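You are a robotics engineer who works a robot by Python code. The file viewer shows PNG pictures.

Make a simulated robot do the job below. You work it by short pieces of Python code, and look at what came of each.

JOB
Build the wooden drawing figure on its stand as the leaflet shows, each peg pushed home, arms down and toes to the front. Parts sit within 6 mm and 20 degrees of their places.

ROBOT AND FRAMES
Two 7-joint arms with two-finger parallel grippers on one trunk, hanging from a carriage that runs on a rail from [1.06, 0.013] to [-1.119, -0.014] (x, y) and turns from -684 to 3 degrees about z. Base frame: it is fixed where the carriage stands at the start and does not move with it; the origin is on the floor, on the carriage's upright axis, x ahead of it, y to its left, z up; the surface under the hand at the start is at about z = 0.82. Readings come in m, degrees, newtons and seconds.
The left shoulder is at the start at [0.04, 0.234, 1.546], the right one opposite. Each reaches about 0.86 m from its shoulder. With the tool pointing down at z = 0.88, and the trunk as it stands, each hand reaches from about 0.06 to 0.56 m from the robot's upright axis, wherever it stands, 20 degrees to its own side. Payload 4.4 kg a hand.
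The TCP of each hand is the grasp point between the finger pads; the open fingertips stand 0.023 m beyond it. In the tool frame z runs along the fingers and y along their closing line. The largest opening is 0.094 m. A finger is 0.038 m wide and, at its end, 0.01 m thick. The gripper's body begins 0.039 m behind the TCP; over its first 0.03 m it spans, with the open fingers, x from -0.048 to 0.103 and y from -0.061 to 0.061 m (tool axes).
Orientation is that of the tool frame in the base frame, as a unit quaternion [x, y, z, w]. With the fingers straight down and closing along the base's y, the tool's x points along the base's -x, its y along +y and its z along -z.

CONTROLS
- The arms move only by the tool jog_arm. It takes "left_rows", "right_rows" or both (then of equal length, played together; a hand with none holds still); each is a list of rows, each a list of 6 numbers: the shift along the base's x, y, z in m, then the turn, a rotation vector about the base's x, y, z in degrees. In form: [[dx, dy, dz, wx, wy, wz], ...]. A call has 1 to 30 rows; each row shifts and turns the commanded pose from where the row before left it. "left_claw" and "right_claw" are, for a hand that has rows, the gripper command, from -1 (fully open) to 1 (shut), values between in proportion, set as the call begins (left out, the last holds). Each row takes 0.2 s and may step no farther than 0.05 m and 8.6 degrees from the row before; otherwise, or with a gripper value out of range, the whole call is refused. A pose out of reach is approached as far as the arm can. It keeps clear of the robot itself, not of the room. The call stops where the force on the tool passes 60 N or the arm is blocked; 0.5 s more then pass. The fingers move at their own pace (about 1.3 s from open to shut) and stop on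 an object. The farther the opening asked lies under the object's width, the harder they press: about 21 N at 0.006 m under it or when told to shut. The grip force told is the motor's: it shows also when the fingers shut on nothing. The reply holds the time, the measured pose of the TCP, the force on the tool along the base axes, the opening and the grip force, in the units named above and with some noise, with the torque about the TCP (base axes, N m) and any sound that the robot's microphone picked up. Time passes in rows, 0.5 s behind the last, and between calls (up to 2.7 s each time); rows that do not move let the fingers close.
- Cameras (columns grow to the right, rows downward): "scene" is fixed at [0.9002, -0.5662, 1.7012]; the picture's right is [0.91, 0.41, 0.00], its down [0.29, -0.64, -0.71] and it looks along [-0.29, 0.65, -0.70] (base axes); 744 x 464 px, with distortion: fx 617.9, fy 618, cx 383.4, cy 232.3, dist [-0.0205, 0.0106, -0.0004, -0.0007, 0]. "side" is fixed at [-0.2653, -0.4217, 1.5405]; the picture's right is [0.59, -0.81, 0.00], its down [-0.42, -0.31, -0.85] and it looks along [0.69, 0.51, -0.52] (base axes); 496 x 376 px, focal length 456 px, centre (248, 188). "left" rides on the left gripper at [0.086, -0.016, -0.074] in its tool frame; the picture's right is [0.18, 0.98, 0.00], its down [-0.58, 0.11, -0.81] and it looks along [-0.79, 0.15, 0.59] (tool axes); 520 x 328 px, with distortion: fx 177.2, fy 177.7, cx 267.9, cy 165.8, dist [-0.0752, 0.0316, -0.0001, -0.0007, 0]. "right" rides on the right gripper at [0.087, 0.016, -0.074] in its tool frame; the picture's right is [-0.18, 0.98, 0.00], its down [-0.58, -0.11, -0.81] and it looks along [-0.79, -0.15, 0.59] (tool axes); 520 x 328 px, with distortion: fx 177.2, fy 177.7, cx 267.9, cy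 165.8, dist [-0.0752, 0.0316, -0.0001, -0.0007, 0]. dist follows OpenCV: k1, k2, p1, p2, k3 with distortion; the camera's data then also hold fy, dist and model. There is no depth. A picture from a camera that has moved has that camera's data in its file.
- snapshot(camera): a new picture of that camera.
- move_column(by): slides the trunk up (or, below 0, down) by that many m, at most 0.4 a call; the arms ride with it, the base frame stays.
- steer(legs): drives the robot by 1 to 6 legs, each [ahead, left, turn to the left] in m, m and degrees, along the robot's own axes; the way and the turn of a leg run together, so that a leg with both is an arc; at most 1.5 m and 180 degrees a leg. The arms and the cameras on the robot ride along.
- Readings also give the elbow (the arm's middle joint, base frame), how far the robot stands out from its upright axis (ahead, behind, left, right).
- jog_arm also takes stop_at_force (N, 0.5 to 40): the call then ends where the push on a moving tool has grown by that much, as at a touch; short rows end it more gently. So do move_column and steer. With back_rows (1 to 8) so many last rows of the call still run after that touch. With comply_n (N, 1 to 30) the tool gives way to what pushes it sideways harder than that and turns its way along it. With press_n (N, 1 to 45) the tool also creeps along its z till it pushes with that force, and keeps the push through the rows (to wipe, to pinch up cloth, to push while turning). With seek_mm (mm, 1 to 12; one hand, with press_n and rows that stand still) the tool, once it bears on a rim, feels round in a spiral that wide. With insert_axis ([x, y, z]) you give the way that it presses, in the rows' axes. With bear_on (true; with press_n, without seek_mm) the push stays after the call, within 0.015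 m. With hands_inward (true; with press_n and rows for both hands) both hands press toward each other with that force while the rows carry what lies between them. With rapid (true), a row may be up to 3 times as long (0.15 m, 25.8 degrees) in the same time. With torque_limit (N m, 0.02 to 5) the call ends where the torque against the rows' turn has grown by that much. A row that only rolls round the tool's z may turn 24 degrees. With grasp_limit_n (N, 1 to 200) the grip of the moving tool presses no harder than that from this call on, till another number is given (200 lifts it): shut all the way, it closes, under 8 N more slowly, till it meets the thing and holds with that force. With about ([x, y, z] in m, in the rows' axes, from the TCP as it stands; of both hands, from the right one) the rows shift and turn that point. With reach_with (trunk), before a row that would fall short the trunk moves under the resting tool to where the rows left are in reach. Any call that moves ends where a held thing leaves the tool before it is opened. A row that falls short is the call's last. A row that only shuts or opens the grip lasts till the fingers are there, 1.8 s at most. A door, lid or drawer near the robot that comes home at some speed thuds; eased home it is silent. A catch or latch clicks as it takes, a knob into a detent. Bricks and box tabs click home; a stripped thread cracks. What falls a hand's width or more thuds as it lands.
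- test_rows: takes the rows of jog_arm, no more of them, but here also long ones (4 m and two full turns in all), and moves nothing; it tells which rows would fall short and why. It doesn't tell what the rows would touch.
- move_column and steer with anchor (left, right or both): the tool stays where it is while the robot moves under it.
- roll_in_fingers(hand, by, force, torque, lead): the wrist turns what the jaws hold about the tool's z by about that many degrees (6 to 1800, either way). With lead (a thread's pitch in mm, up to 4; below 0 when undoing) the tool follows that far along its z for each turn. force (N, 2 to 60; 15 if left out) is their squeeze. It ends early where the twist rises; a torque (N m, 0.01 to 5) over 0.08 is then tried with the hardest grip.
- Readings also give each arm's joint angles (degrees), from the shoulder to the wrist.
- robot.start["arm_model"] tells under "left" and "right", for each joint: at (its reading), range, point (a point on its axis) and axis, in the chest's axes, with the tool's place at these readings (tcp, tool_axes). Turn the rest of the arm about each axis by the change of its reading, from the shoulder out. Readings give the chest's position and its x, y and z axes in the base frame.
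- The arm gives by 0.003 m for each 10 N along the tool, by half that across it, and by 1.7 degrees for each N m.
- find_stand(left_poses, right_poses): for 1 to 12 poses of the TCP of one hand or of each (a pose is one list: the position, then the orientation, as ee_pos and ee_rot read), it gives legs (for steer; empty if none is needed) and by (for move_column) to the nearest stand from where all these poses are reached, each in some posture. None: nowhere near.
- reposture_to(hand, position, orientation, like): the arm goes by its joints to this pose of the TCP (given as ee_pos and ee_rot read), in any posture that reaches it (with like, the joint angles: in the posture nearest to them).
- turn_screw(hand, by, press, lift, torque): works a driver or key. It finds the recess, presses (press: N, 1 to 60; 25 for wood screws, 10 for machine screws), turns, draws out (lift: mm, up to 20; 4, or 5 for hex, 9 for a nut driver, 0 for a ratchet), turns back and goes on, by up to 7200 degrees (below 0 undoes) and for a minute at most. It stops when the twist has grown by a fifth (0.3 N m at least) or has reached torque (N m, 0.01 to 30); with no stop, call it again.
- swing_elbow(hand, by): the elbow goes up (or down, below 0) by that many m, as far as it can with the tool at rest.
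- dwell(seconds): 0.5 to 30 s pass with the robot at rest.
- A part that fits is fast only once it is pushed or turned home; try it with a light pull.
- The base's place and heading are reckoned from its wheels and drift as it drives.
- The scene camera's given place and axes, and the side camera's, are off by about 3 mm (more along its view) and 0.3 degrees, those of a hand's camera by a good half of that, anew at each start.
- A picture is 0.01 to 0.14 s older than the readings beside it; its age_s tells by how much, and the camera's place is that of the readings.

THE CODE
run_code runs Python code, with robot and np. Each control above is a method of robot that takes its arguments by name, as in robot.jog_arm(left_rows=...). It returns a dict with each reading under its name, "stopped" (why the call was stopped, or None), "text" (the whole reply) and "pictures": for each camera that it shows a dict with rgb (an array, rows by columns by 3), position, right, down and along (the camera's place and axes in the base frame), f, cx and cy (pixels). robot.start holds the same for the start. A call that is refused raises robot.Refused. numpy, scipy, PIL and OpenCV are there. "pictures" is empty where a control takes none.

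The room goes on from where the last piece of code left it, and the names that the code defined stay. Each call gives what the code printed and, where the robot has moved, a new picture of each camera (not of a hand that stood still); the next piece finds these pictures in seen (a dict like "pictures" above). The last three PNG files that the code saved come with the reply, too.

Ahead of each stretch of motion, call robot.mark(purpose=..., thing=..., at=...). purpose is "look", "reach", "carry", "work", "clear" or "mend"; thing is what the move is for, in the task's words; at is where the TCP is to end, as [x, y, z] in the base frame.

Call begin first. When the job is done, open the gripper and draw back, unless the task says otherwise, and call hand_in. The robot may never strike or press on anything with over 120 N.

Request:
begin()

```text
The code runs in /workdir/runs/start0.
time_s: 0.0
left_ee_pos: [0.3419, 0.3895, 1.153]
left_ee_rot: [0.001, 1.0, -0.001, -0.001]
left_contact_force: [0.3, 0.0, 0.2]
left_ft_torque: [0.02, -0.02, 0.0]
left_grip_width: 0.094
left_gripper_force: 0.1
left_joint angles: [-7.1, 28.8, 7.4, 119.1, 31.9, -111.7, 8.4]
left_elbow: [0.0274, 0.4176, 1.2207]
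right_ee_pos: [0.5983, -0.0401, 1.1972]
right_ee_rot: [0.0, 1.0, 0.0, 0.0]
right_contact_force: [-0.5, 0.8, 0.0]
right_ft_torque: [-0.02, -0.01, -0.01]
right_grip_width: 0.0938
right_gripper_force: 0.1
right_joint angles: [51.3, 5.1, -50.1, 66.4, 40.0, -99.8, 42.4]
right_elbow: [0.3449, -0.2421, 1.3252]
trunk travel left (down, up): [-0.683, 0.087]
robot x, y, heading: [0.003, 0.0036, -0.1]
stands out: [0.653, 0.094, 0.49, 0.327]
chest position: [-0.0003, 0.0007, 1.5466]
chest axes: [[1.0, 0.0, 0.0], [0.0, 1.0, 0.0], [0.0, 0.0, 1.0]]
at 0 s; pictures: scene, right, left, side
```

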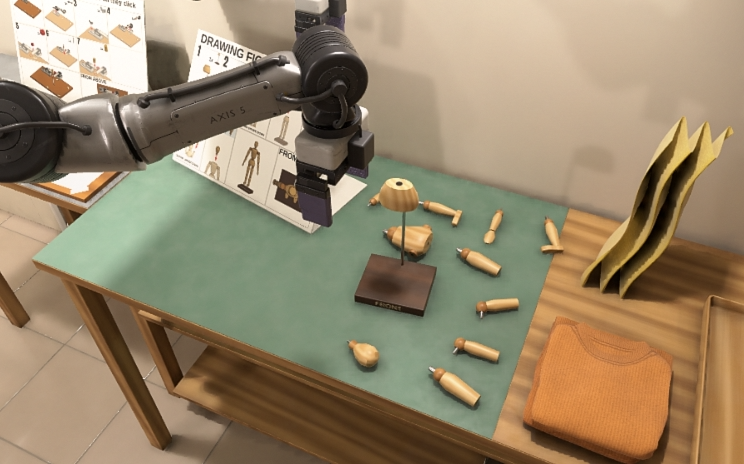

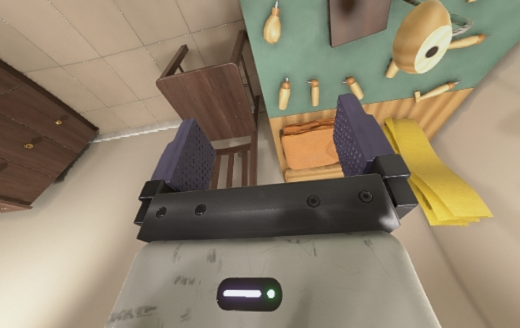

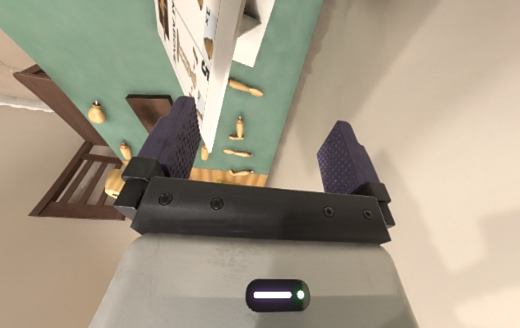

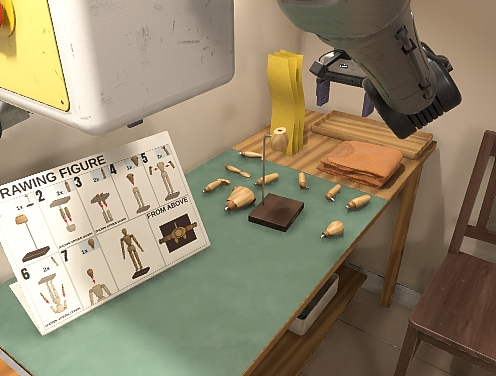

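```python
from PIL import Image
import cv2
print(robot.start.keys())
P=robot.start['pictures']
for k,v in P.items():
    print(k, {a:(b if a!='rgb' else b.shape) for a,b in v.items()})
def crop(p,box,s,name):
    im=Image.fromarray(p['rgb'] if isinstance(p,dict) else p).crop(box)
    im=im.resize((int(im.width*s),int(im.height*s)),Image.LANCZOS); im.save(name)
crop(P['side'],(0,125,220,345),5,'leaf.png')
crop(P['scene'],(330,160,580,420),4,'parts.png')
crop(P['scene'],(160,20,380,240),4,'leaf2.png')
print(robot.start['arm_model'])
```

```text
dict_keys(['stopped', 'text', 'time_s', 'left_ee_pos', 'left_ee_rot', 'left_contact_force', 'left_ft_torque', 'left_grip_width', 'left_gripper_force', 'left_joint angles', 'left_elbow', 'right_ee_pos', 'right_ee_rot', 'right_contact_force', 'right_ft_torque', 'right_grip_width', 'right_gripper_force', 'right_joint angles', 'right_elbow', 'trunk travel left (down, up)', 'robot x, y, heading', 'stands out', 'chest position', 'chest axes', 'pictures', 'arm_model'])
scene {'position': array([ 0.9002, -0.5662,  1.7012]), 'right': array([0.9109, 0.4127, 0.    ]), 'down': array([ 0.2907, -0.6415, -0.7099]), 'along': array([-0.293 ,  0.6466, -0.7043]), 'f': 617.9, 'cx': 383.4, 'cy': 232.3, 'fy': 618.0, 'dist': array([-0.0205,  0.0106, -0.0004, -0.0007,  0.    ]), 'model': 'radial', 'age_s': 0.108, 'rgb': (464, 744, 3)}
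right {'position': array([ 0.5119, -0.0235,  1.2724]), 'right': array([ 1.844e-01,  9.828e-01, -6.000e-04]), 'down': array([ 0.5827, -0.1088,  0.8053]), 'along': array([ 0.7914, -0.1488, -0.5928]), 'f': 177.2, 'cx': 267.9, 'cy': 165.8, 'fy': 177.7, 'dist': array([-0.0752,  0.0316, -0.0001, -0.0007,  0.    ]), 'model': 'radial', 'age_s': 0.09, 'rgb': (328, 520, 3)}
left {'position': array([0.2556, 0.3729, 1.2273]), 'right': array([-1.841e-01,  9.829e-01,  7.000e-04]), 'down': array([0.5817, 0.1083, 0.8062]), 'along': array([ 0.7924,  0.1488, -0.5917]), 'f': 177.2, 'cx': 267.9, 'cy': 165.8, 'fy': 177.7, 'dist': array([-0.0752,  0.0316, -0.0001, -0.0007,  0.    ]), 'model': 'radial', 'age_s': 0.101, 'rgb': (328, 520, 3)}
side {'position': array([-0.2653, -0.4217,  1.5405]), 'right': array([ 0.5933, -0.805 ,  0.    ]), 'down': array([-0.4218, -0.3109, -0.8517]), 'along': array([ 0.6856,  0.5053, -0.524 ]), 'f': 456.4, 'cx': 248.0, 'cy': 188.0, 'age_s': 0.094, 'rgb': (376, 496, 3)}
{'left': {'at': [-7.09, 28.83, 7.43, 119.08, 31.86, -111.7, 8.38], 'range': [[-66.0, 170.0], [-23.0, 147.0], [-147.0, 147.0], [2.0, 144.0], [-164.0, 164.0], [-115.0, 115.0], [-172.0, 172.0]], 'point': [[0.04, 0.1614, 0.0], [0.04, 0.2343, 0.0], [0.0278, 0.2885, -0.0977], [0.0305, 0.4185, -0.3275], [0.1384, 0.4193, -0.3136], [0.3418, 0.3893, -0.2318], [0.3418, 0.3893, -0.2868]], 'axis': [[0.0, -1.0, 0.0], [0.9923, 0.0, -0.1235], [0.1082, -0.4822, 0.8694], [0.0692, -0.8687, -0.4904], [-0.9193, 0.1354, -0.3696], [-0.1457, -0.9893, 0.0], [0.0001, 0.0, 1.0]], 'slides': [False, False, False, False, False, False, False], 'tcp': [0.3418, 0.3893, -0.3938], 'tool_axes': [[-1.0, 0.0, 0.0001], [0.0, 1.0, 0.0], [-0.0001, 0.0, -1.0]]}, 'right': {'at': [51.26, 5.14, -50.08, 66.41, 40.03, -99.78, 42.36], 'range': [[-66.0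, 170.0], [-23.0, 147.0], [-147.0, 147.0], [2.0, 144.0], [-164.0, 164.0], [-115.0, 115.0], [-172.0, 172.0]], 'point': [[0.04, -0.1614, 0.0], [0.04, -0.2344, 0.0], [0.1273, -0.2444, -0.07], [0.3452, -0.244, -0.2191], [0.4376, -0.187, -0.225], [0.5987, -0.04, -0.1874], [0.5987, -0.04, -0.2424]], 'axis': [[0.0, -1.0, 0.0], [-0.6258, 0.0, -0.78], [0.7769, -0.0896, -0.6232], [0.435, -0.6391, 0.6342], [0.7281, 0.6641, 0.1699], [0.6739, -0.7389, 0.0005], [0.0003, -0.0004, -1.0]], 'slides': [False, False, False, False, False, False, False], 'tcp': [0.5988, -0.0401, -0.3494], 'tool_axes': [[-1.0, -0.0002, -0.0003], [-0.0002, 1.0, -0.0004], [0.0003, -0.0004, -1.0]]}}
at 0 s; pictures: leaf.png, parts.png, leaf2.png
```

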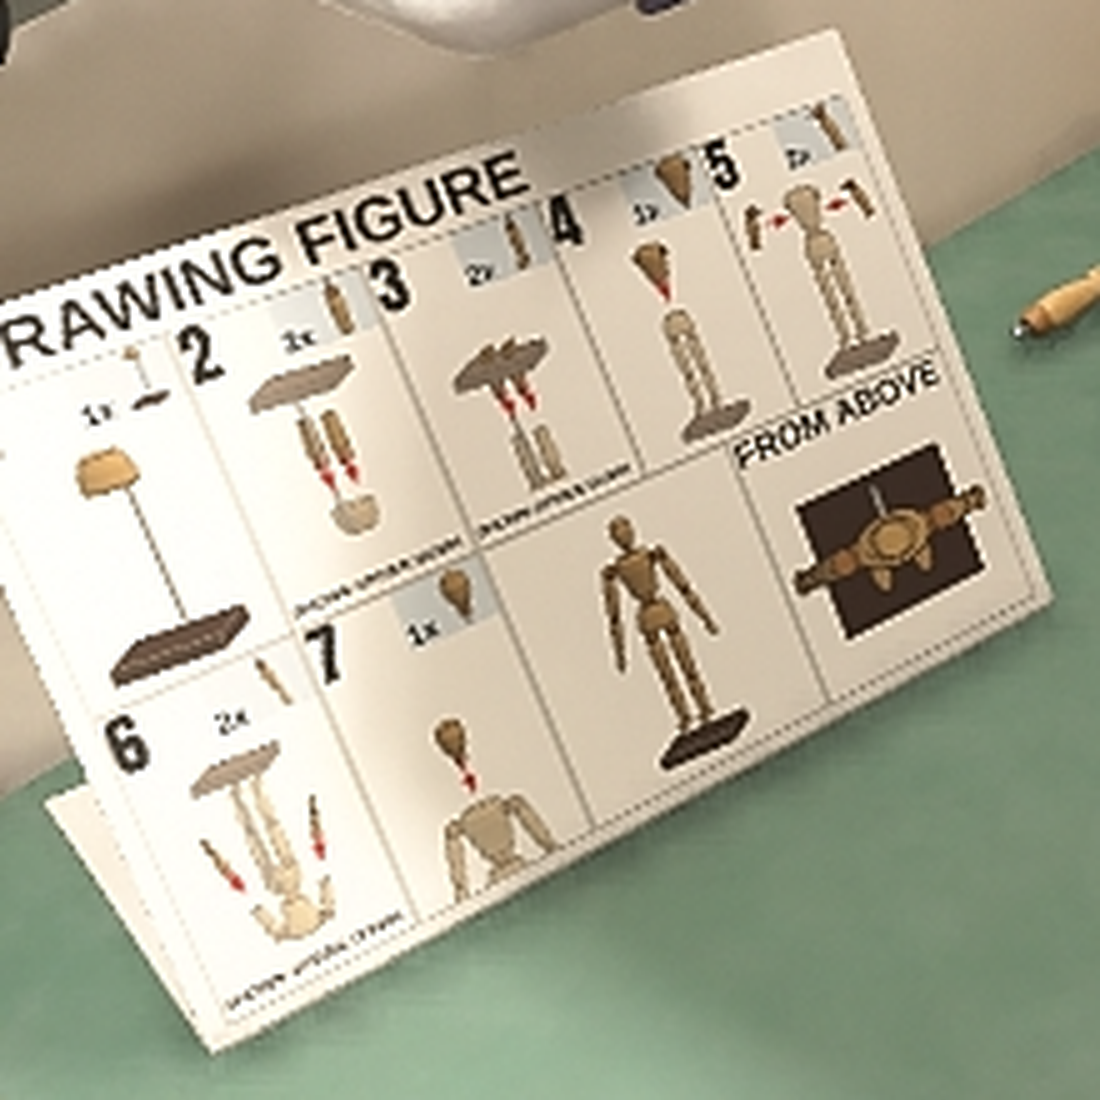

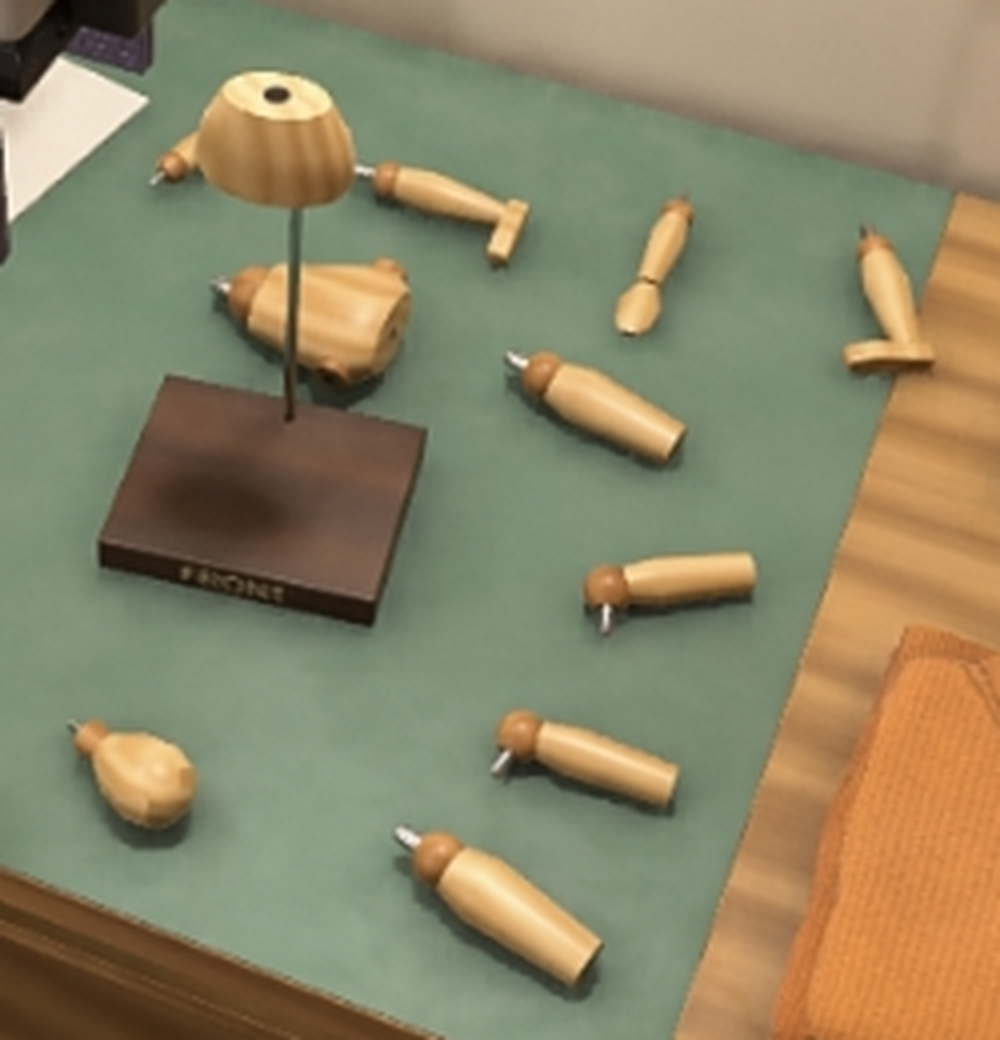

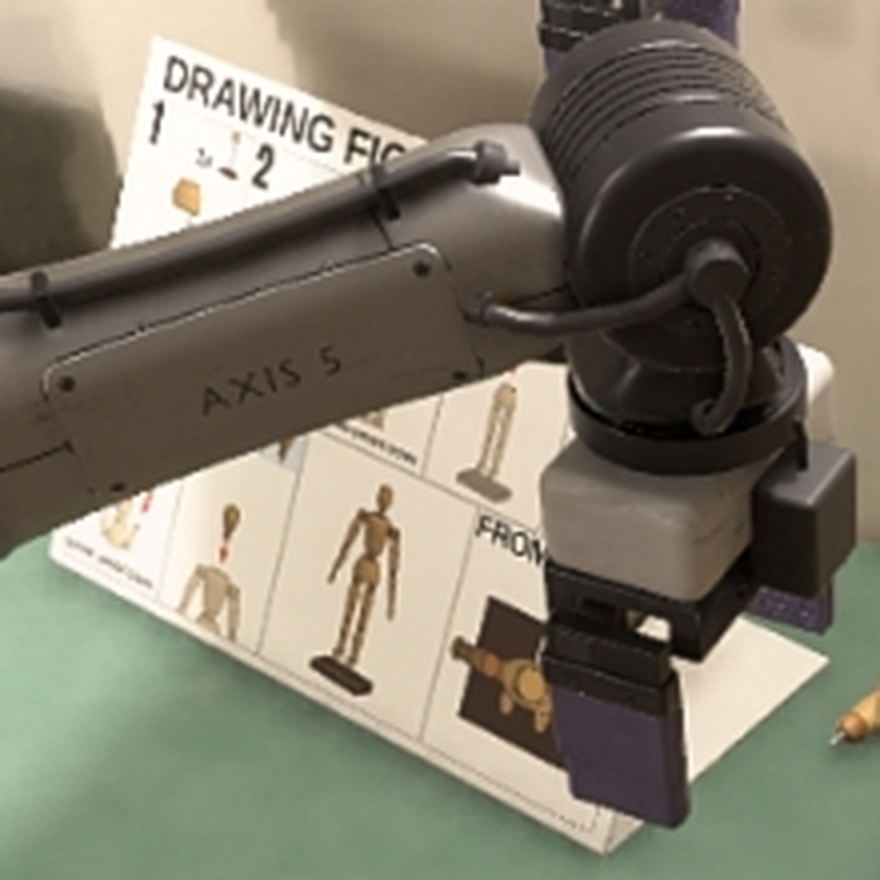

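```python
def snap(cam,n=1):
    ims=[]
    for i in range(n):
        r=robot.snapshot(camera=cam); p=r['pictures'][cam]; ims.append(p['rgb'].astype(float))
    p=dict(p); p['rgb']=np.clip(np.mean(ims,0)+0.5,0,255).astype(np.uint8); p['f32']=np.mean(ims,0); p['std']=np.std(ims,0).mean()
    return p
S0=snap('scene',8); D0=snap('side',8); R0=snap('right',6); L0=snap('left',6)
print(S0['std'],D0['std'],R0['std'])
def crop(p,box,s,name,grid=0,pts=None):
    from PIL import ImageDraw
    im=Image.fromarray(p['rgb'] if isinstance(p,dict) else p).crop(box)
    im=im.resize((int(im.width*s),int(im.height*s)),Image.BICUBIC)
    d=ImageDraw.Draw(im)
    if grid:
        for x in range((box[0]//grid+1)*grid,box[2],grid):
            X=(x-box[0]+0.5)*s; d.line([(X,0),(X,8)],fill=(255,0,0)); d.text((X+2,8),str(x),fill=(255,255,255))
            for y in range((box[1]//grid+1)*grid,box[3],grid):
                Y=(y-box[1]+0.5)*s; d.ellipse([X-1,Y-1,X+1,Y+1],fill=(255,0,0))
        for y in range((box[1]//grid+1)*grid,box[3],grid):
            Y=(y-box[1]+0.5)*s; d.line([(0,Y),(8,Y)],fill=(255,0,0)); d.text((10,Y-5),str(y),fill=(255,255,255))
    if pts is not None:
        for q in pts:
            X=(q[0]-box[0]+0.5)*s;Y=(q[1]-box[1]+0.5)*s; d.ellipse([X-1.5,Y-1.5,X+1.5,Y+1.5],fill=(0,0,255))
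    im.save(name)
crop(D0,(190,115,380,250),6,'a.png',10)
crop(R0,(250,0,520,130),4.5,'b.png',10)
crop(S0,(345,165,475,325),7,'c.png',10)
```

```text
0.686042935205455 0.6765780882622513 6.595251159011007
at 0 s; pictures: a.png, b.png, c.png
```

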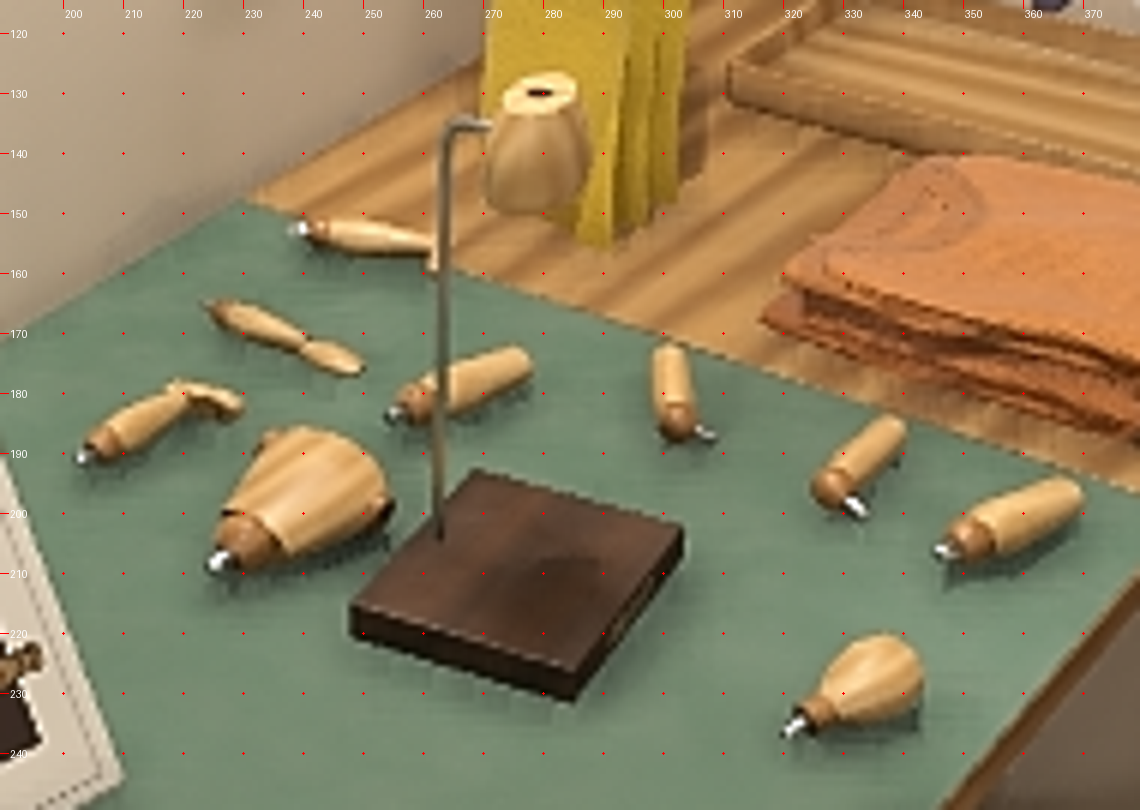

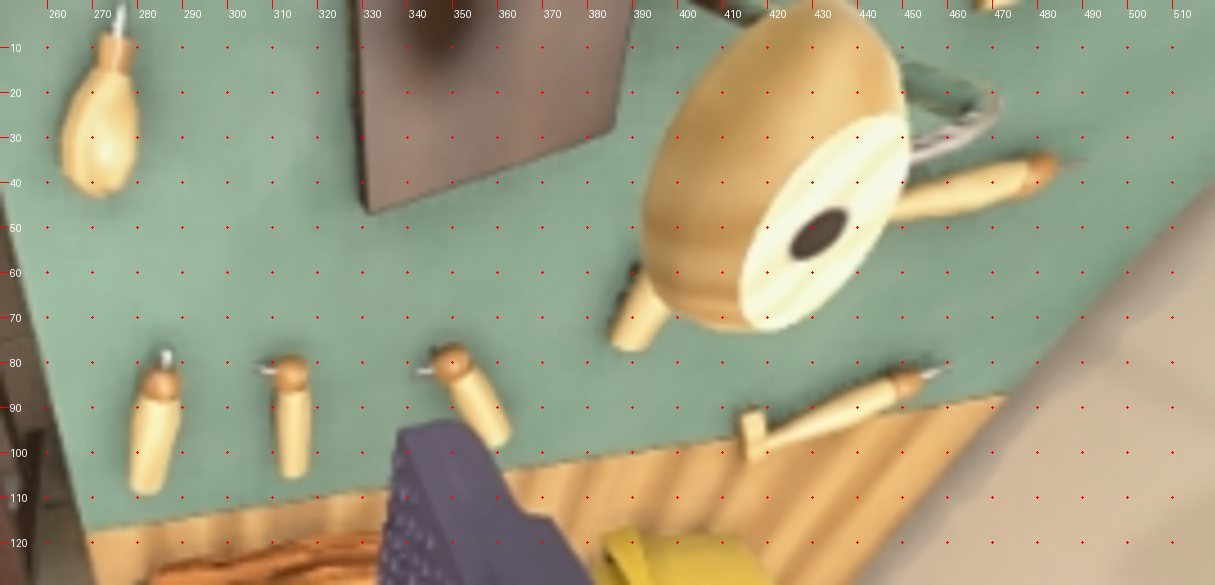

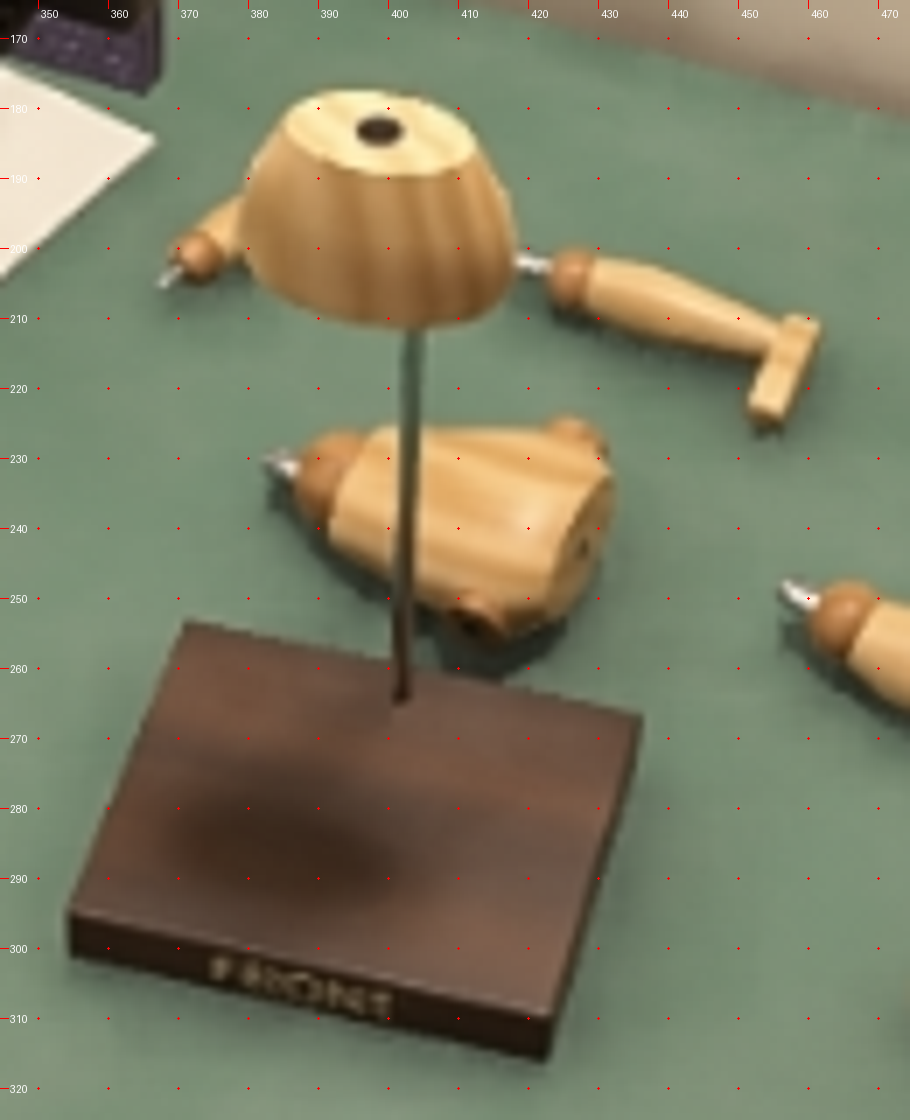

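```python
from scipy.spatial.transform import Rotation as Rot
np.set_printoptions(precision=4,suppress=True,linewidth=160)
def Kd(p):
    K=np.array([[p['f'],0,p['cx']],[0,p.get('fy',p['f']),p['cy']],[0,0,1.]]); d=np.array(p.get('dist',np.zeros(5)),float); return K,d
def Rc(p):
    M=np.array([p['right'],p['down'],p['along']],float); u,s,vt=np.linalg.svd(M); return u@vt
def ray(p,uv):
    K,d=Kd(p)
    n=cv2.undistortPointsIter(np.array([[uv]],float),K,d,None,None,(cv2.TERM_CRITERIA_COUNT|cv2.TERM_CRITERIA_EPS,100,1e-9))[0,0]
    v=Rc(p).T@np.array([n[0],n[1],1]); return np.array(p['position'],float),v/np.linalg.norm(v)
def proj(p,X):
    K,d=Kd(p); X=np.atleast_2d(np.array(X,float)); c=(X-p['position'])@Rc(p).T
    return cv2.projectPoints(c,np.zeros(3),np.zeros(3),K,d)[0].reshape(-1,2)
def onz(p,uv,z):
    o,v=ray(p,uv); return o+v*(z-o[2])/v[2]
def tri(*obs):
    A=np.zeros((3,3));b=np.zeros(3)
    rs=[ray(p,uv) for p,uv in obs]
    for o,v in rs:
        M=np.eye(3)-np.outer(v,v);A+=M;b+=M@o
    X=np.linalg.solve(A,b)
    return X,[round(1000*np.linalg.norm(np.cross(X-o,v)),1) for o,v in rs]
def px(box,s,X,Y): return (box[0]+X/s-0.5,box[1]+Y/s-0.5)
sa=lambda X,Y:(S0,px((345,165),7,X,Y))
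da=lambda X,Y:(D0,px((190,115),6,X,Y))
ra=lambda X,Y:(R0,px((250,0),4.5,X,Y))
print('hole',tri(sa(379,131),da(540,92.5)), tri(sa(379,131),da(540,92.5),ra(818.5,234)))
print('FL top',tri(sa(67,910),da(575,678)))
print('FL bot',tri(sa(70,955),da(574,703)))
print('FR top',tri(sa(552,1018),da(684,526)),tri(sa(552,1018),da(684,526),ra(370,214)))
print('FR bot',tri(sa(548,1062),da(684,550)))
print('BL top',tri(sa(186,620),da(349,604)))
print('BR top',tri(sa(643,716),da(475,468)),tri(sa(643,716),da(475,468),ra(614,128)))
print('rod',tri(sa(401,700),da(439,540)))
print('chest peg',tri(sa(266,460),da(212,568)))
crop(S0,(440,195,580,325),7,'a.png',10)
crop(S0,(335,320,515,415),6.5,'b.png',10)
crop(L0,(70,60,280,200),5.5,'c.png',10)
```

```text
hole (array([0.6133, 0.1273, 1.0704]), [np.float64(2.9), np.float64(2.9)]) (array([0.6135, 0.1286, 1.0708]), [np.float64(4.2), np.float64(1.7), np.float64(2.5)])
FL top (array([0.5572, 0.0635, 0.835 ]), [np.float64(1.4), np.float64(1.4)])
FL bot (array([0.5583, 0.0629, 0.8199]), [np.float64(2.8), np.float64(2.8)])
FR top (array([0.6846, 0.0833, 0.8366]), [np.float64(3.0), np.float64(3.0)]) (array([0.685 , 0.0854, 0.8358]), [np.float64(4.2), np.float64(2.1), np.float64(2.5)])
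FR bot (array([0.6852, 0.0818, 0.8224]), [np.float64(4.1), np.float64(4.1)])
BL top (array([0.5412, 0.1712, 0.8361]), [np.float64(3.5), np.float64(3.5)])
BR top (array([0.6686, 0.1898, 0.8362]), [np.float64(3.5), np.float64(3.5)]) (array([0.6685, 0.1921, 0.8359]), [np.float64(5.0), np.float64(2.4), np.float64(3.3)])
rod (array([0.6069, 0.168 , 0.8364]), [np.float64(3.4), np.float64(3.4)])
chest peg (array([0.5328, 0.2429, 0.8307]), [np.float64(3.8), np.float64(3.8)])
at 0 s; pictures: a.png, b.png, c.png
```

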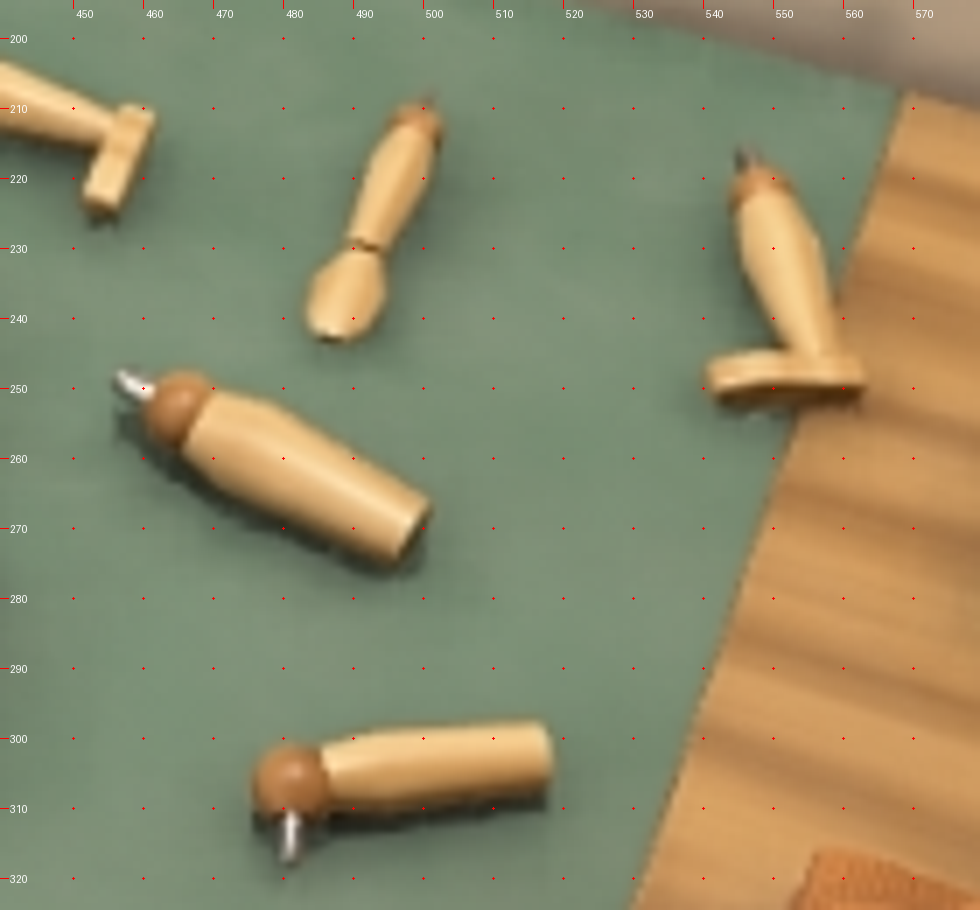

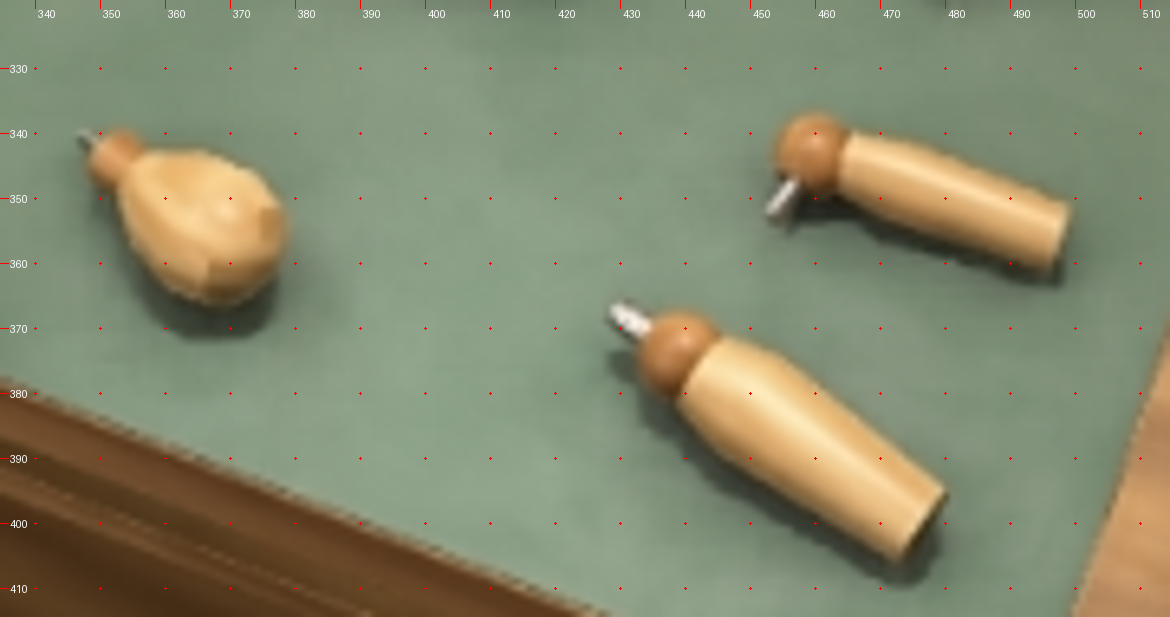

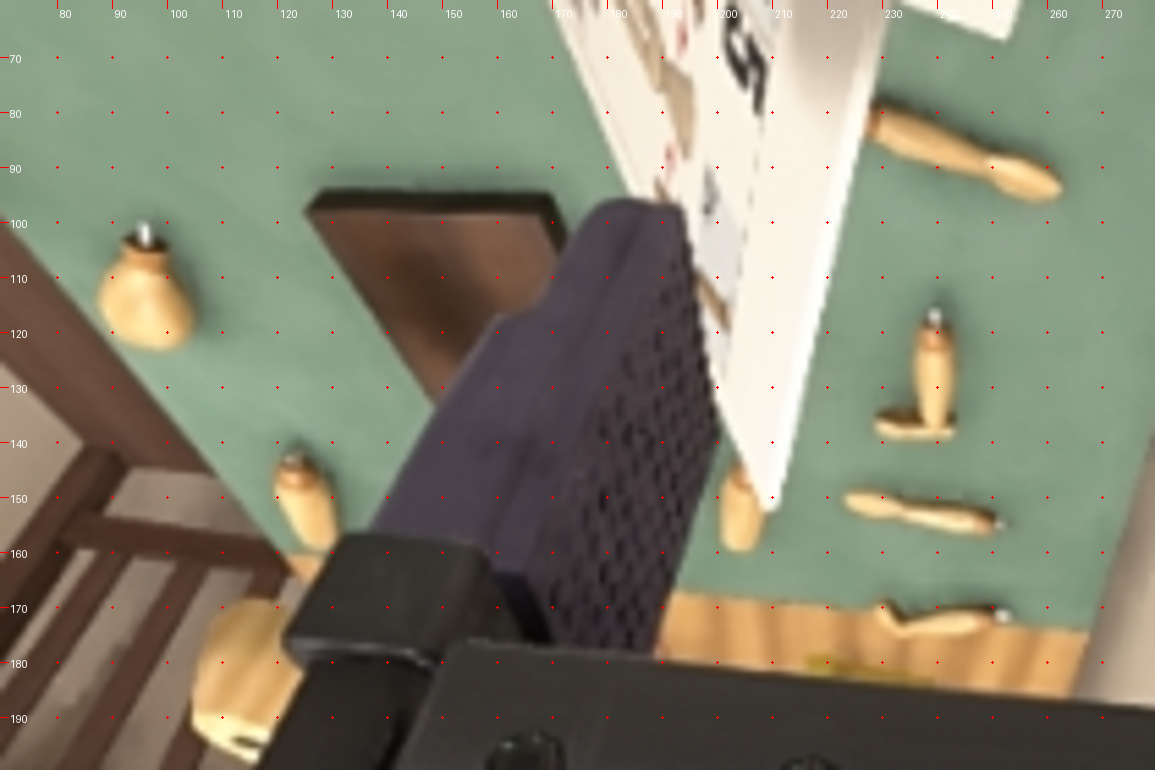

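```python
for i in range(4):
    r=robot.snapshot(camera='right'); p=r['pictures']['right']; print(p['position'],p['along'],r.get('right_ee_pos'),r.get('right_ee_rot'))
print(r['text'])
crop(S0,(0,0,400,300),3,'a.png',20)
crop(D0,(0,100,496,376),2.6,'b.png',20)
crop(L0,(0,0,400,230),3,'c.png',20)
```

```text
[ 0.5119 -0.0235  1.2724] [ 0.7914 -0.1488 -0.5928] None None
[ 0.5119 -0.0235  1.2724] [ 0.7914 -0.1488 -0.5928] None None
[ 0.5119 -0.0235  1.2724] [ 0.7914 -0.1488 -0.5928] None None
[ 0.5119 -0.0235  1.2724] [ 0.7914 -0.1488 -0.5928] None None
taken
at 0 s; pictures: a.png, b.png, c.png
```

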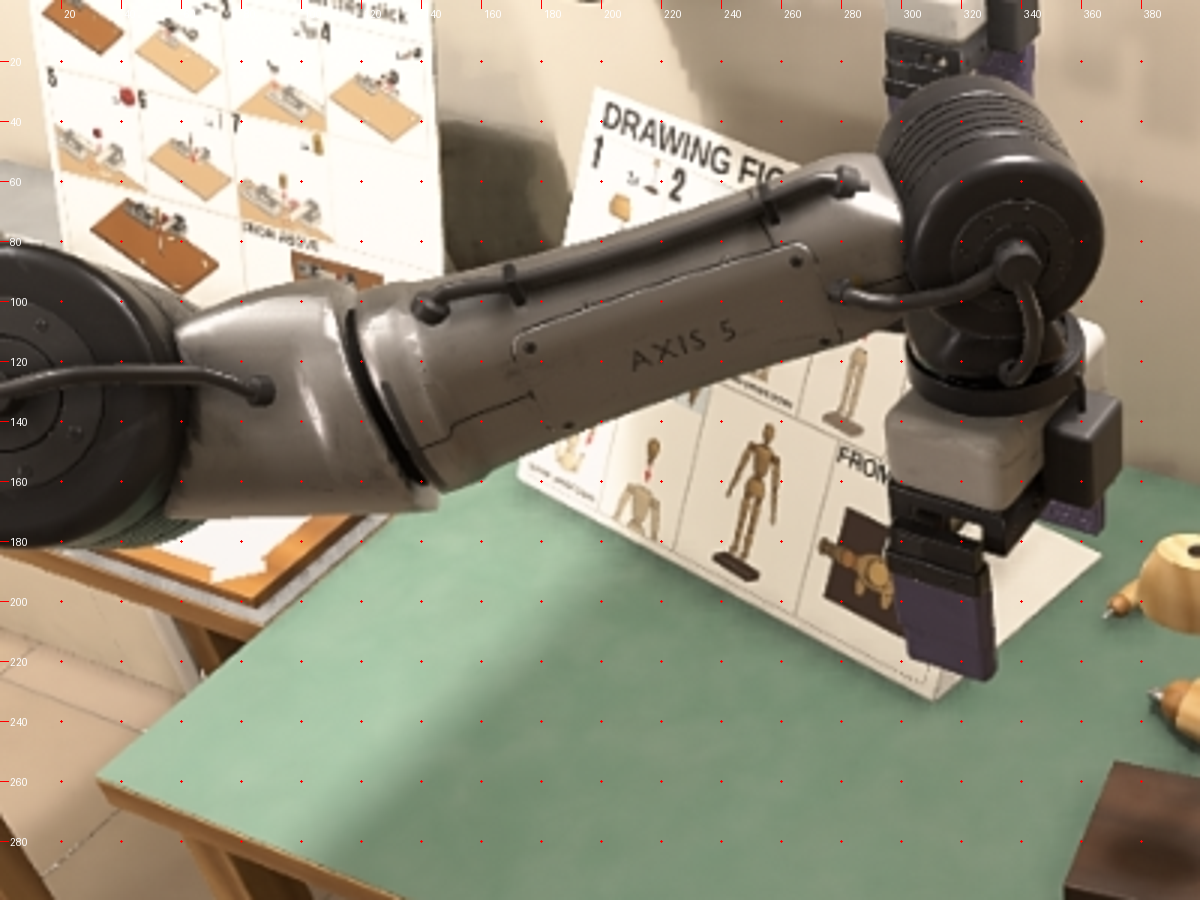

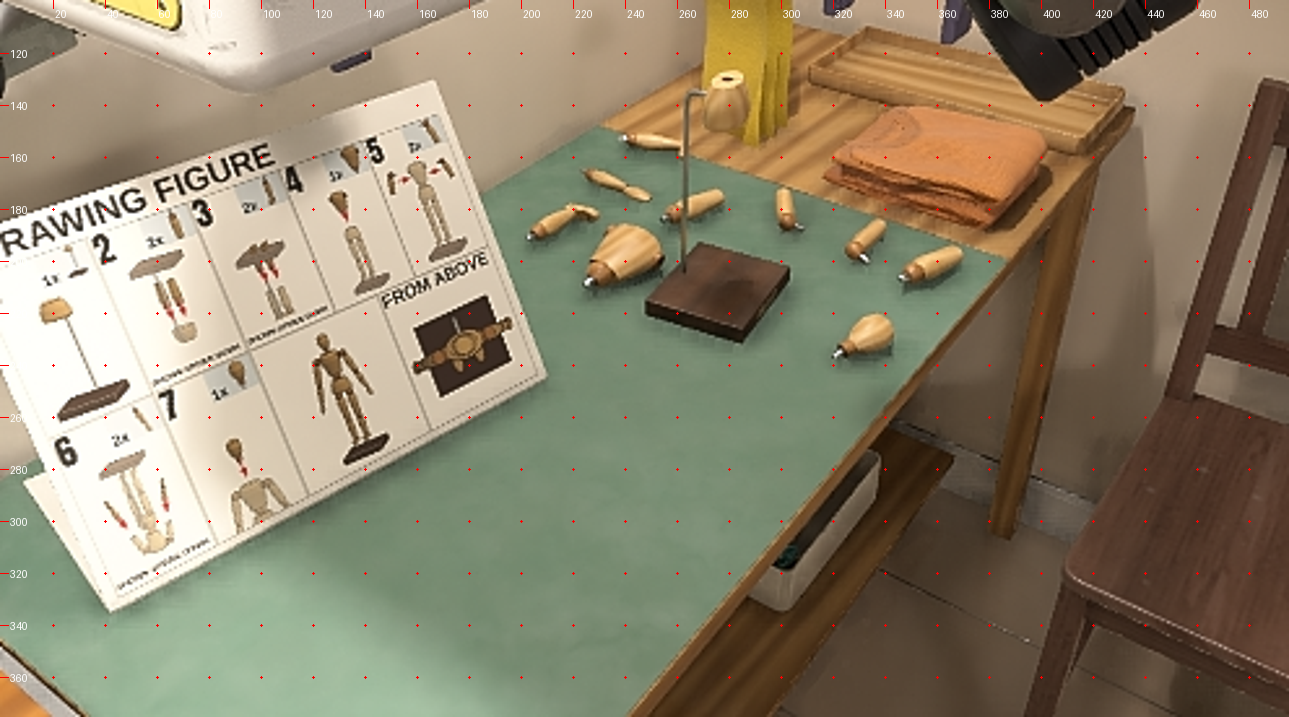

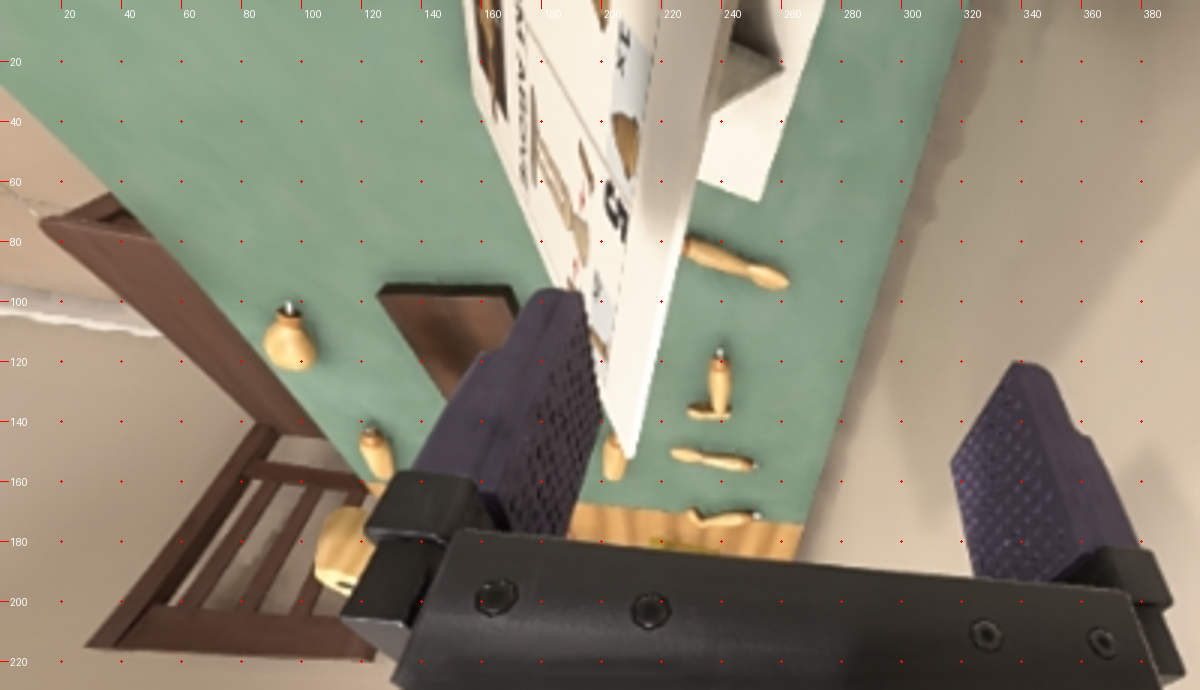

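```python
from scipy.optimize import least_squares
for p,n in ((S0,'scene'),(D0,'side'),(R0,'right'),(L0,'left')): p['cam']=n
sb=lambda X,Y:(S0,px((440,195),7,X,Y)); sc=lambda X,Y:(S0,px((335,320),6.5,X,Y)); la=lambda X,Y:(L0,px((70,60),5.5,X,Y))
sd=lambda X,Y:(S0,px((0,0),3,X,Y)); db=lambda X,Y:(D0,px((0,100),2.6,X,Y)); lb=lambda X,Y:(L0,px((0,0),3,X,Y))
OBS={
'hole':[sa(379,131),da(540,92.5),ra(818.5,234)],
'FLt':[sa(67,910),da(575,678),la(304,211)],
'FLb':[sa(70,955),da(574,703),la(322,189)],
'FRt':[sa(552,1018),da(684,526),ra(370,214)],
'FRb':[sa(548,1062),da(684,550)],
'BLt':[sa(186,620),da(349,604),la(550,213)],
'BRt':[sa(643,716),da(475,468),ra(614,128)],
'rod':[sa(401,700),da(439,540)],
'ua1b':[sb(292,780),da(678,422),ra(452,363)],
'ua1p':[sb(290,860),da(716,437),ra(416,371)],
'ua2b':[sc(814,153),da(832,488),ra(290,373)],
'ua2p':[sc(772,215),da(866,515),ra(256,369)],
'thAb':[sc(680,354),da(972,539),ra(161,384),la(295,472)],
'thAp':[sc(614,311),da(938,553),ra(167,350),la(292,458)],
'thBp':[sb(117,376),da(389,415)],
'hdp':[sc(80,135),da(786,731),la(145,224)],
'chp':[sa(266,460),da(212,568)],
'sh1p':[da(80,460),la(935,313)],
'sh1b':[sa(572,275),da(103,443),la(935,338)],
'sh2p':[sb(742,150),da(291,229),ra(945,369),la(1012,616)],
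'sh2b':[sb(758,192),da(318,231),ra(906,383),la(985,619)],
'fa2b':[sb(418,124),da(222,312),ra(1042,168),la(985,523)],
'fa2t':[sb(330,340),da(364,369),la(846,499)],
'mat':[sb(905,88),da(243,199),ra(1008,395),la(1090,631)],
'lfBR':[sd(935,702),db(548,379),lb(474,95)],
'lfBL':[sd(517,478),db(110,613)],
'lfTR':[db(433,80),lb(628,457)],
'lfFoot':[sd(1102,555),lb(760,201)],
}
CAMS=['scene','side','right','left']
CAL={c:np.zeros(6) for c in CAMS}
def corr(p,cal=None):
    d=(cal or CAL)[p['cam']]; R=Rc(p); q=dict(p)
    q['position']=np.array(p['position'])+R.T@d[:3]
    R2=(R.T@Rot.from_rotvec(d[3:]).as_matrix()).T
    q['right'],q['down'],q['along']=R2; return q
def BA(OBS,known=[],verbose=True):
    names=list(OBS); X0=np.concatenate([np.concatenate([CAL[c] for c in CAMS])]+[tri(*[(corr(p),uv) for p,uv in OBS[n]])[0] for n in names])
    def res(x,det=False):
        cal={c:x[6*i:6*i+6] for i,c in enumerate(CAMS)}; r=[]; cache={}; D={}
        def C(p):
            if id(p) not in cache: cache[id(p)]=corr(p,cal)
            return cache[id(p)]
        for c in CAMS:
            k=1 if c in('scene','side') else 0.6
            r+=list(cal[c]/(k*np.array([.003,.003,.005,.0052,.0052,.0052])))
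        for j,n in enumerate(names):
            X=x[24+3*j:27+3*j]; D[n]=[]
            for p,uv in OBS[n]:
                e=proj(C(p),X)[0]-uv; r+=list(e/0.5); D[n].append((p['cam'],np.round(e,1).tolist()))
            if n in('FLb','FRb','mat','lfBR','lfBL','lfFoot'): r.append((X[2]-0.821)/0.002)
        for j,(p,uv,X,sg) in enumerate(known):
            e=proj(C(p),X)[0]-uv; r+=list(e/sg); D['k%d'%j]=[(p['cam'],np.round(e,1).tolist())]
        return D if det else np.array(r)
    s=least_squares(res,X0,x_scale=0.001,loss='soft_l1',f_scale=2)
    for i,c in enumerate(CAMS): CAL[c]=s.x[6*i:6*i+6]; print(c,CAL[c][:3]*1000,np.degrees(CAL[c][3:]))
    PT={n:s.x[24+3*j:27+3*j] for j,n in enumerate(names)}; D=res(s.x,True)
    if verbose:
        for n in D: print(n,PT.get(n),D[n])
    return PT
PT=BA(OBS)
S=corr(S0);Dd=corr(D0);Lc=corr(L0);Rr=corr(R0)
print('table edge far',onz(S,(568,207),.82),onz(S,(380,156),.82),onz(Lc,lb(962,0)[1],.82))
print('table edge near',onz(S,(32,258),.82),onz(S,(492,437),.82))
```

```text
scene [ 0.6018  0.7661 -2.8252] [ 0.29    0.1412 -0.0559]
side [-0.0276  1.185   2.6356] [0.0674 0.0704 0.0842]
right [-0.2747 -0.0318  2.8907] [-0.095  -0.0299 -0.0724]
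left [ 0.8907 -1.0717 -1.2144] [-0.0001 -0.0423 -0.0298]
hole [0.6153 0.1285 1.072 ] [('scene', [0.0, 0.1]), ('side', [0.1, -0.1]), ('right', [0.0, -0.1])]
FLt [0.559  0.0656 0.8374] [('scene', [-0.2, 0.5]), ('side', [-0.3, -0.8]), ('left', [0.1, -0.1])]
FLb [0.5596 0.0653 0.8208] [('scene', [-0.1, 0.1]), ('side', [-0.2, 0.1]), ('left', [-0.0, 0.3])]
FRt [0.6865 0.0855 0.8378] [('scene', [0.0, 0.0]), ('side', [-0.0, -0.1]), ('right', [-0.1, -0.0])]
FRb [0.6871 0.0841 0.8224] [('scene', [0.2, -0.2]), ('side', [0.2, 0.6])]
BLt [0.5431 0.1753 0.836 ] [('scene', [0.5, -0.1]), ('side', [-0.5, 0.4]), ('left', [-0.7, 0.0])]
BRt [0.6702 0.1926 0.8372] [('scene', [-0.1, -0.2]), ('side', [-0.3, 0.2]), ('right', [-0.1, 0.2])]
rod [0.6088 0.1701 0.838 ] [('scene', [0.0, -0.1]), ('side', [0.1, 0.1])]
ua1b [0.7762 0.1413 0.8312] [('scene', [-0.1, 0.2]), ('side', [-0.1, -0.2]), ('right', [0.2, 0.1])]
ua1p [0.7826 0.123  0.8241] [('scene', [-0.0, -0.2]), ('side', [-0.2, 0.3]), ('right', [-0.2, 0.3])]
ua2b [0.7675 0.0498 0.8305] [('scene', [-0.1, 0.1]), ('side', [0.2, -0.0]), ('right', [0.3, 0.0])]
ua2p [0.7636 0.0301 0.8258] [('scene', [0.0, 0.2]), ('side', [-0.1, -0.4]), ('right', [-0.1, -0.2])]
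thAb [ 0.758  -0.0254  0.8356] [('scene', [-0.1, 0.2]), ('side', [-0.4, 0.0]), ('right', [-0.1, -0.1]), ('left', [0.1, 0.8])]
thAp [ 0.7387 -0.0195  0.8357] [('scene', [0.3, -0.2]), ('side', [0.2, 0.1]), ('right', [-0.0, -0.1]), ('left', [-0.2, -0.4])]
thBp [0.6881 0.2551 0.8364] [('scene', [0.0, -0.1]), ('side', [0.1, 0.1])]
hdp [ 0.5887 -0.022   0.827 ] [('scene', [0.2, -0.0]), ('side', [-0.2, 0.1]), ('left', [-0.2, 0.0])]
chp [0.5348 0.2449 0.8327] [('scene', [0.0, -0.1]), ('side', [0.1, 0.1])]
sh1p [0.5691 0.3541 0.8349] [('side', [0.2, -0.3]), ('left', [0.1, -0.3])]
sh1b [0.5864 0.3546 0.8342] [('scene', [0.1, -0.2]), ('side', [0.2, 0.2]), ('left', [-0.0, -0.1])]
sh2p [0.8256 0.421  0.8345] [('scene', [0.4, 0.0]), ('side', [0.2, -0.3]), ('right', [0.2, -0.5]), ('left', [-0.5, -0.3])]
sh2b [0.8329 0.4065 0.8337] [('scene', [-0.2, -0.3]), ('side', [0.4, -0.0]), ('right', [-0.1, 0.2]), ('left', [0.5, -0.3])]
fa2b [0.7319 0.3974 0.83  ] [('scene', [-0.6, -0.3]), ('side', [-0.2, -0.1]), ('right', [-0.3, 0.4]), ('left', [0.9, -0.2])]
fa2t [0.7356 0.3061 0.8231] [('scene', [0.0, 0.0]), ('side', [-0.2, 0.2]), ('left', [-0.1, 0.3])]
mat [0.8628 0.4848 0.8196] [('scene', [0.1, 0.4]), ('side', [0.2, -0.2]), ('right', [0.4, -0.4]), ('left', [-0.4, 0.6])]
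lfBR [0.4022 0.1845 0.8224] [('scene', [-0.5, 0.2]), ('side', [0.3, -0.3]), ('left', [0.5, -0.1])]
lfBL [-0.0103  0.2681  0.8227] [('scene', [0.3, -0.1]), ('side', [0.1, 0.3])]
lfTR [0.4294 0.332  1.0846] [('side', [0.1, -0.2]), ('left', [0.0, -0.1])]
lfFoot [0.4382 0.3737 0.8204] [('scene', [-0.1, -0.1]), ('left', [-0.0, 0.1])]
table edge far [0.8607 0.4849 0.82  ] [0.422  0.4797 0.82  ] [0.3028 0.4754 0.82  ]
table edge near [-0.0636 -0.0993  0.82  ] [ 0.8688 -0.0866  0.82  ]
at 0 s; pictures: none, as the robot has not moved
```

```python
from PIL import ImageDraw
def ortho(p,O,U,V,w,h,res,name=None,grid=0.01,lab=None):
    # O top-left, U right, V down
    W,H=int(w/res),int(h/res); a,b=np.meshgrid((np.arange(W))*res,(np.arange(H))*res)
    X=np.array(O)+a.reshape(-1,1)*np.array(U)+b.reshape(-1,1)*np.array(V)
    K,d=Kd(p); c=(X-p['position'])@Rc(p).T; x=c[:,0]/c[:,2];y=c[:,1]/c[:,2];r2=x*x+y*y
    f=1+d[0]*r2+d[1]*r2*r2; xx=x*f+2*d[2]*x*y+d[3]*(r2+2*x*x); yy=y*f+d[2]*(r2+2*y*y)+2*d[3]*x*y
    u=(K[0,0]*xx+K[0,2]); v=(K[1,1]*yy+K[1,2]); u[c[:,2]<0]=-10
    im=cv2.remap(p['rgb'],u.reshape(H,W).astype('f4'),v.reshape(H,W).astype('f4'),cv2.INTER_CUBIC)
    im=Image.fromarray(im); dr=ImageDraw.Draw(im)
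    if grid:
        for i in range(int(w/grid)+1):
            for j in range(int(h/grid)+1):
                X_,Y_=i*grid/res,j*grid/res; dr.ellipse([X_-1,Y_-1,X_+1,Y_+1],fill=(255,0,0))
    if name: im.save(name)
    return im
U=PT['lfBR']-PT['lfBL'];U/=np.linalg.norm(U);V=PT['lfBR']-PT['lfTR'];Lh=np.linalg.norm(V);V/=Lh
ortho(Dd,PT['lfBL']-V*Lh,U,V,.42,.3,.0003,'a.png',0)
ortho(S,[0.42,0.48,0.833],[1,0,0],[0,-1,0],.5,.58,.0005,'b.png',0.02)
```

```text
at 0 s; pictures: a.png, b.png
```

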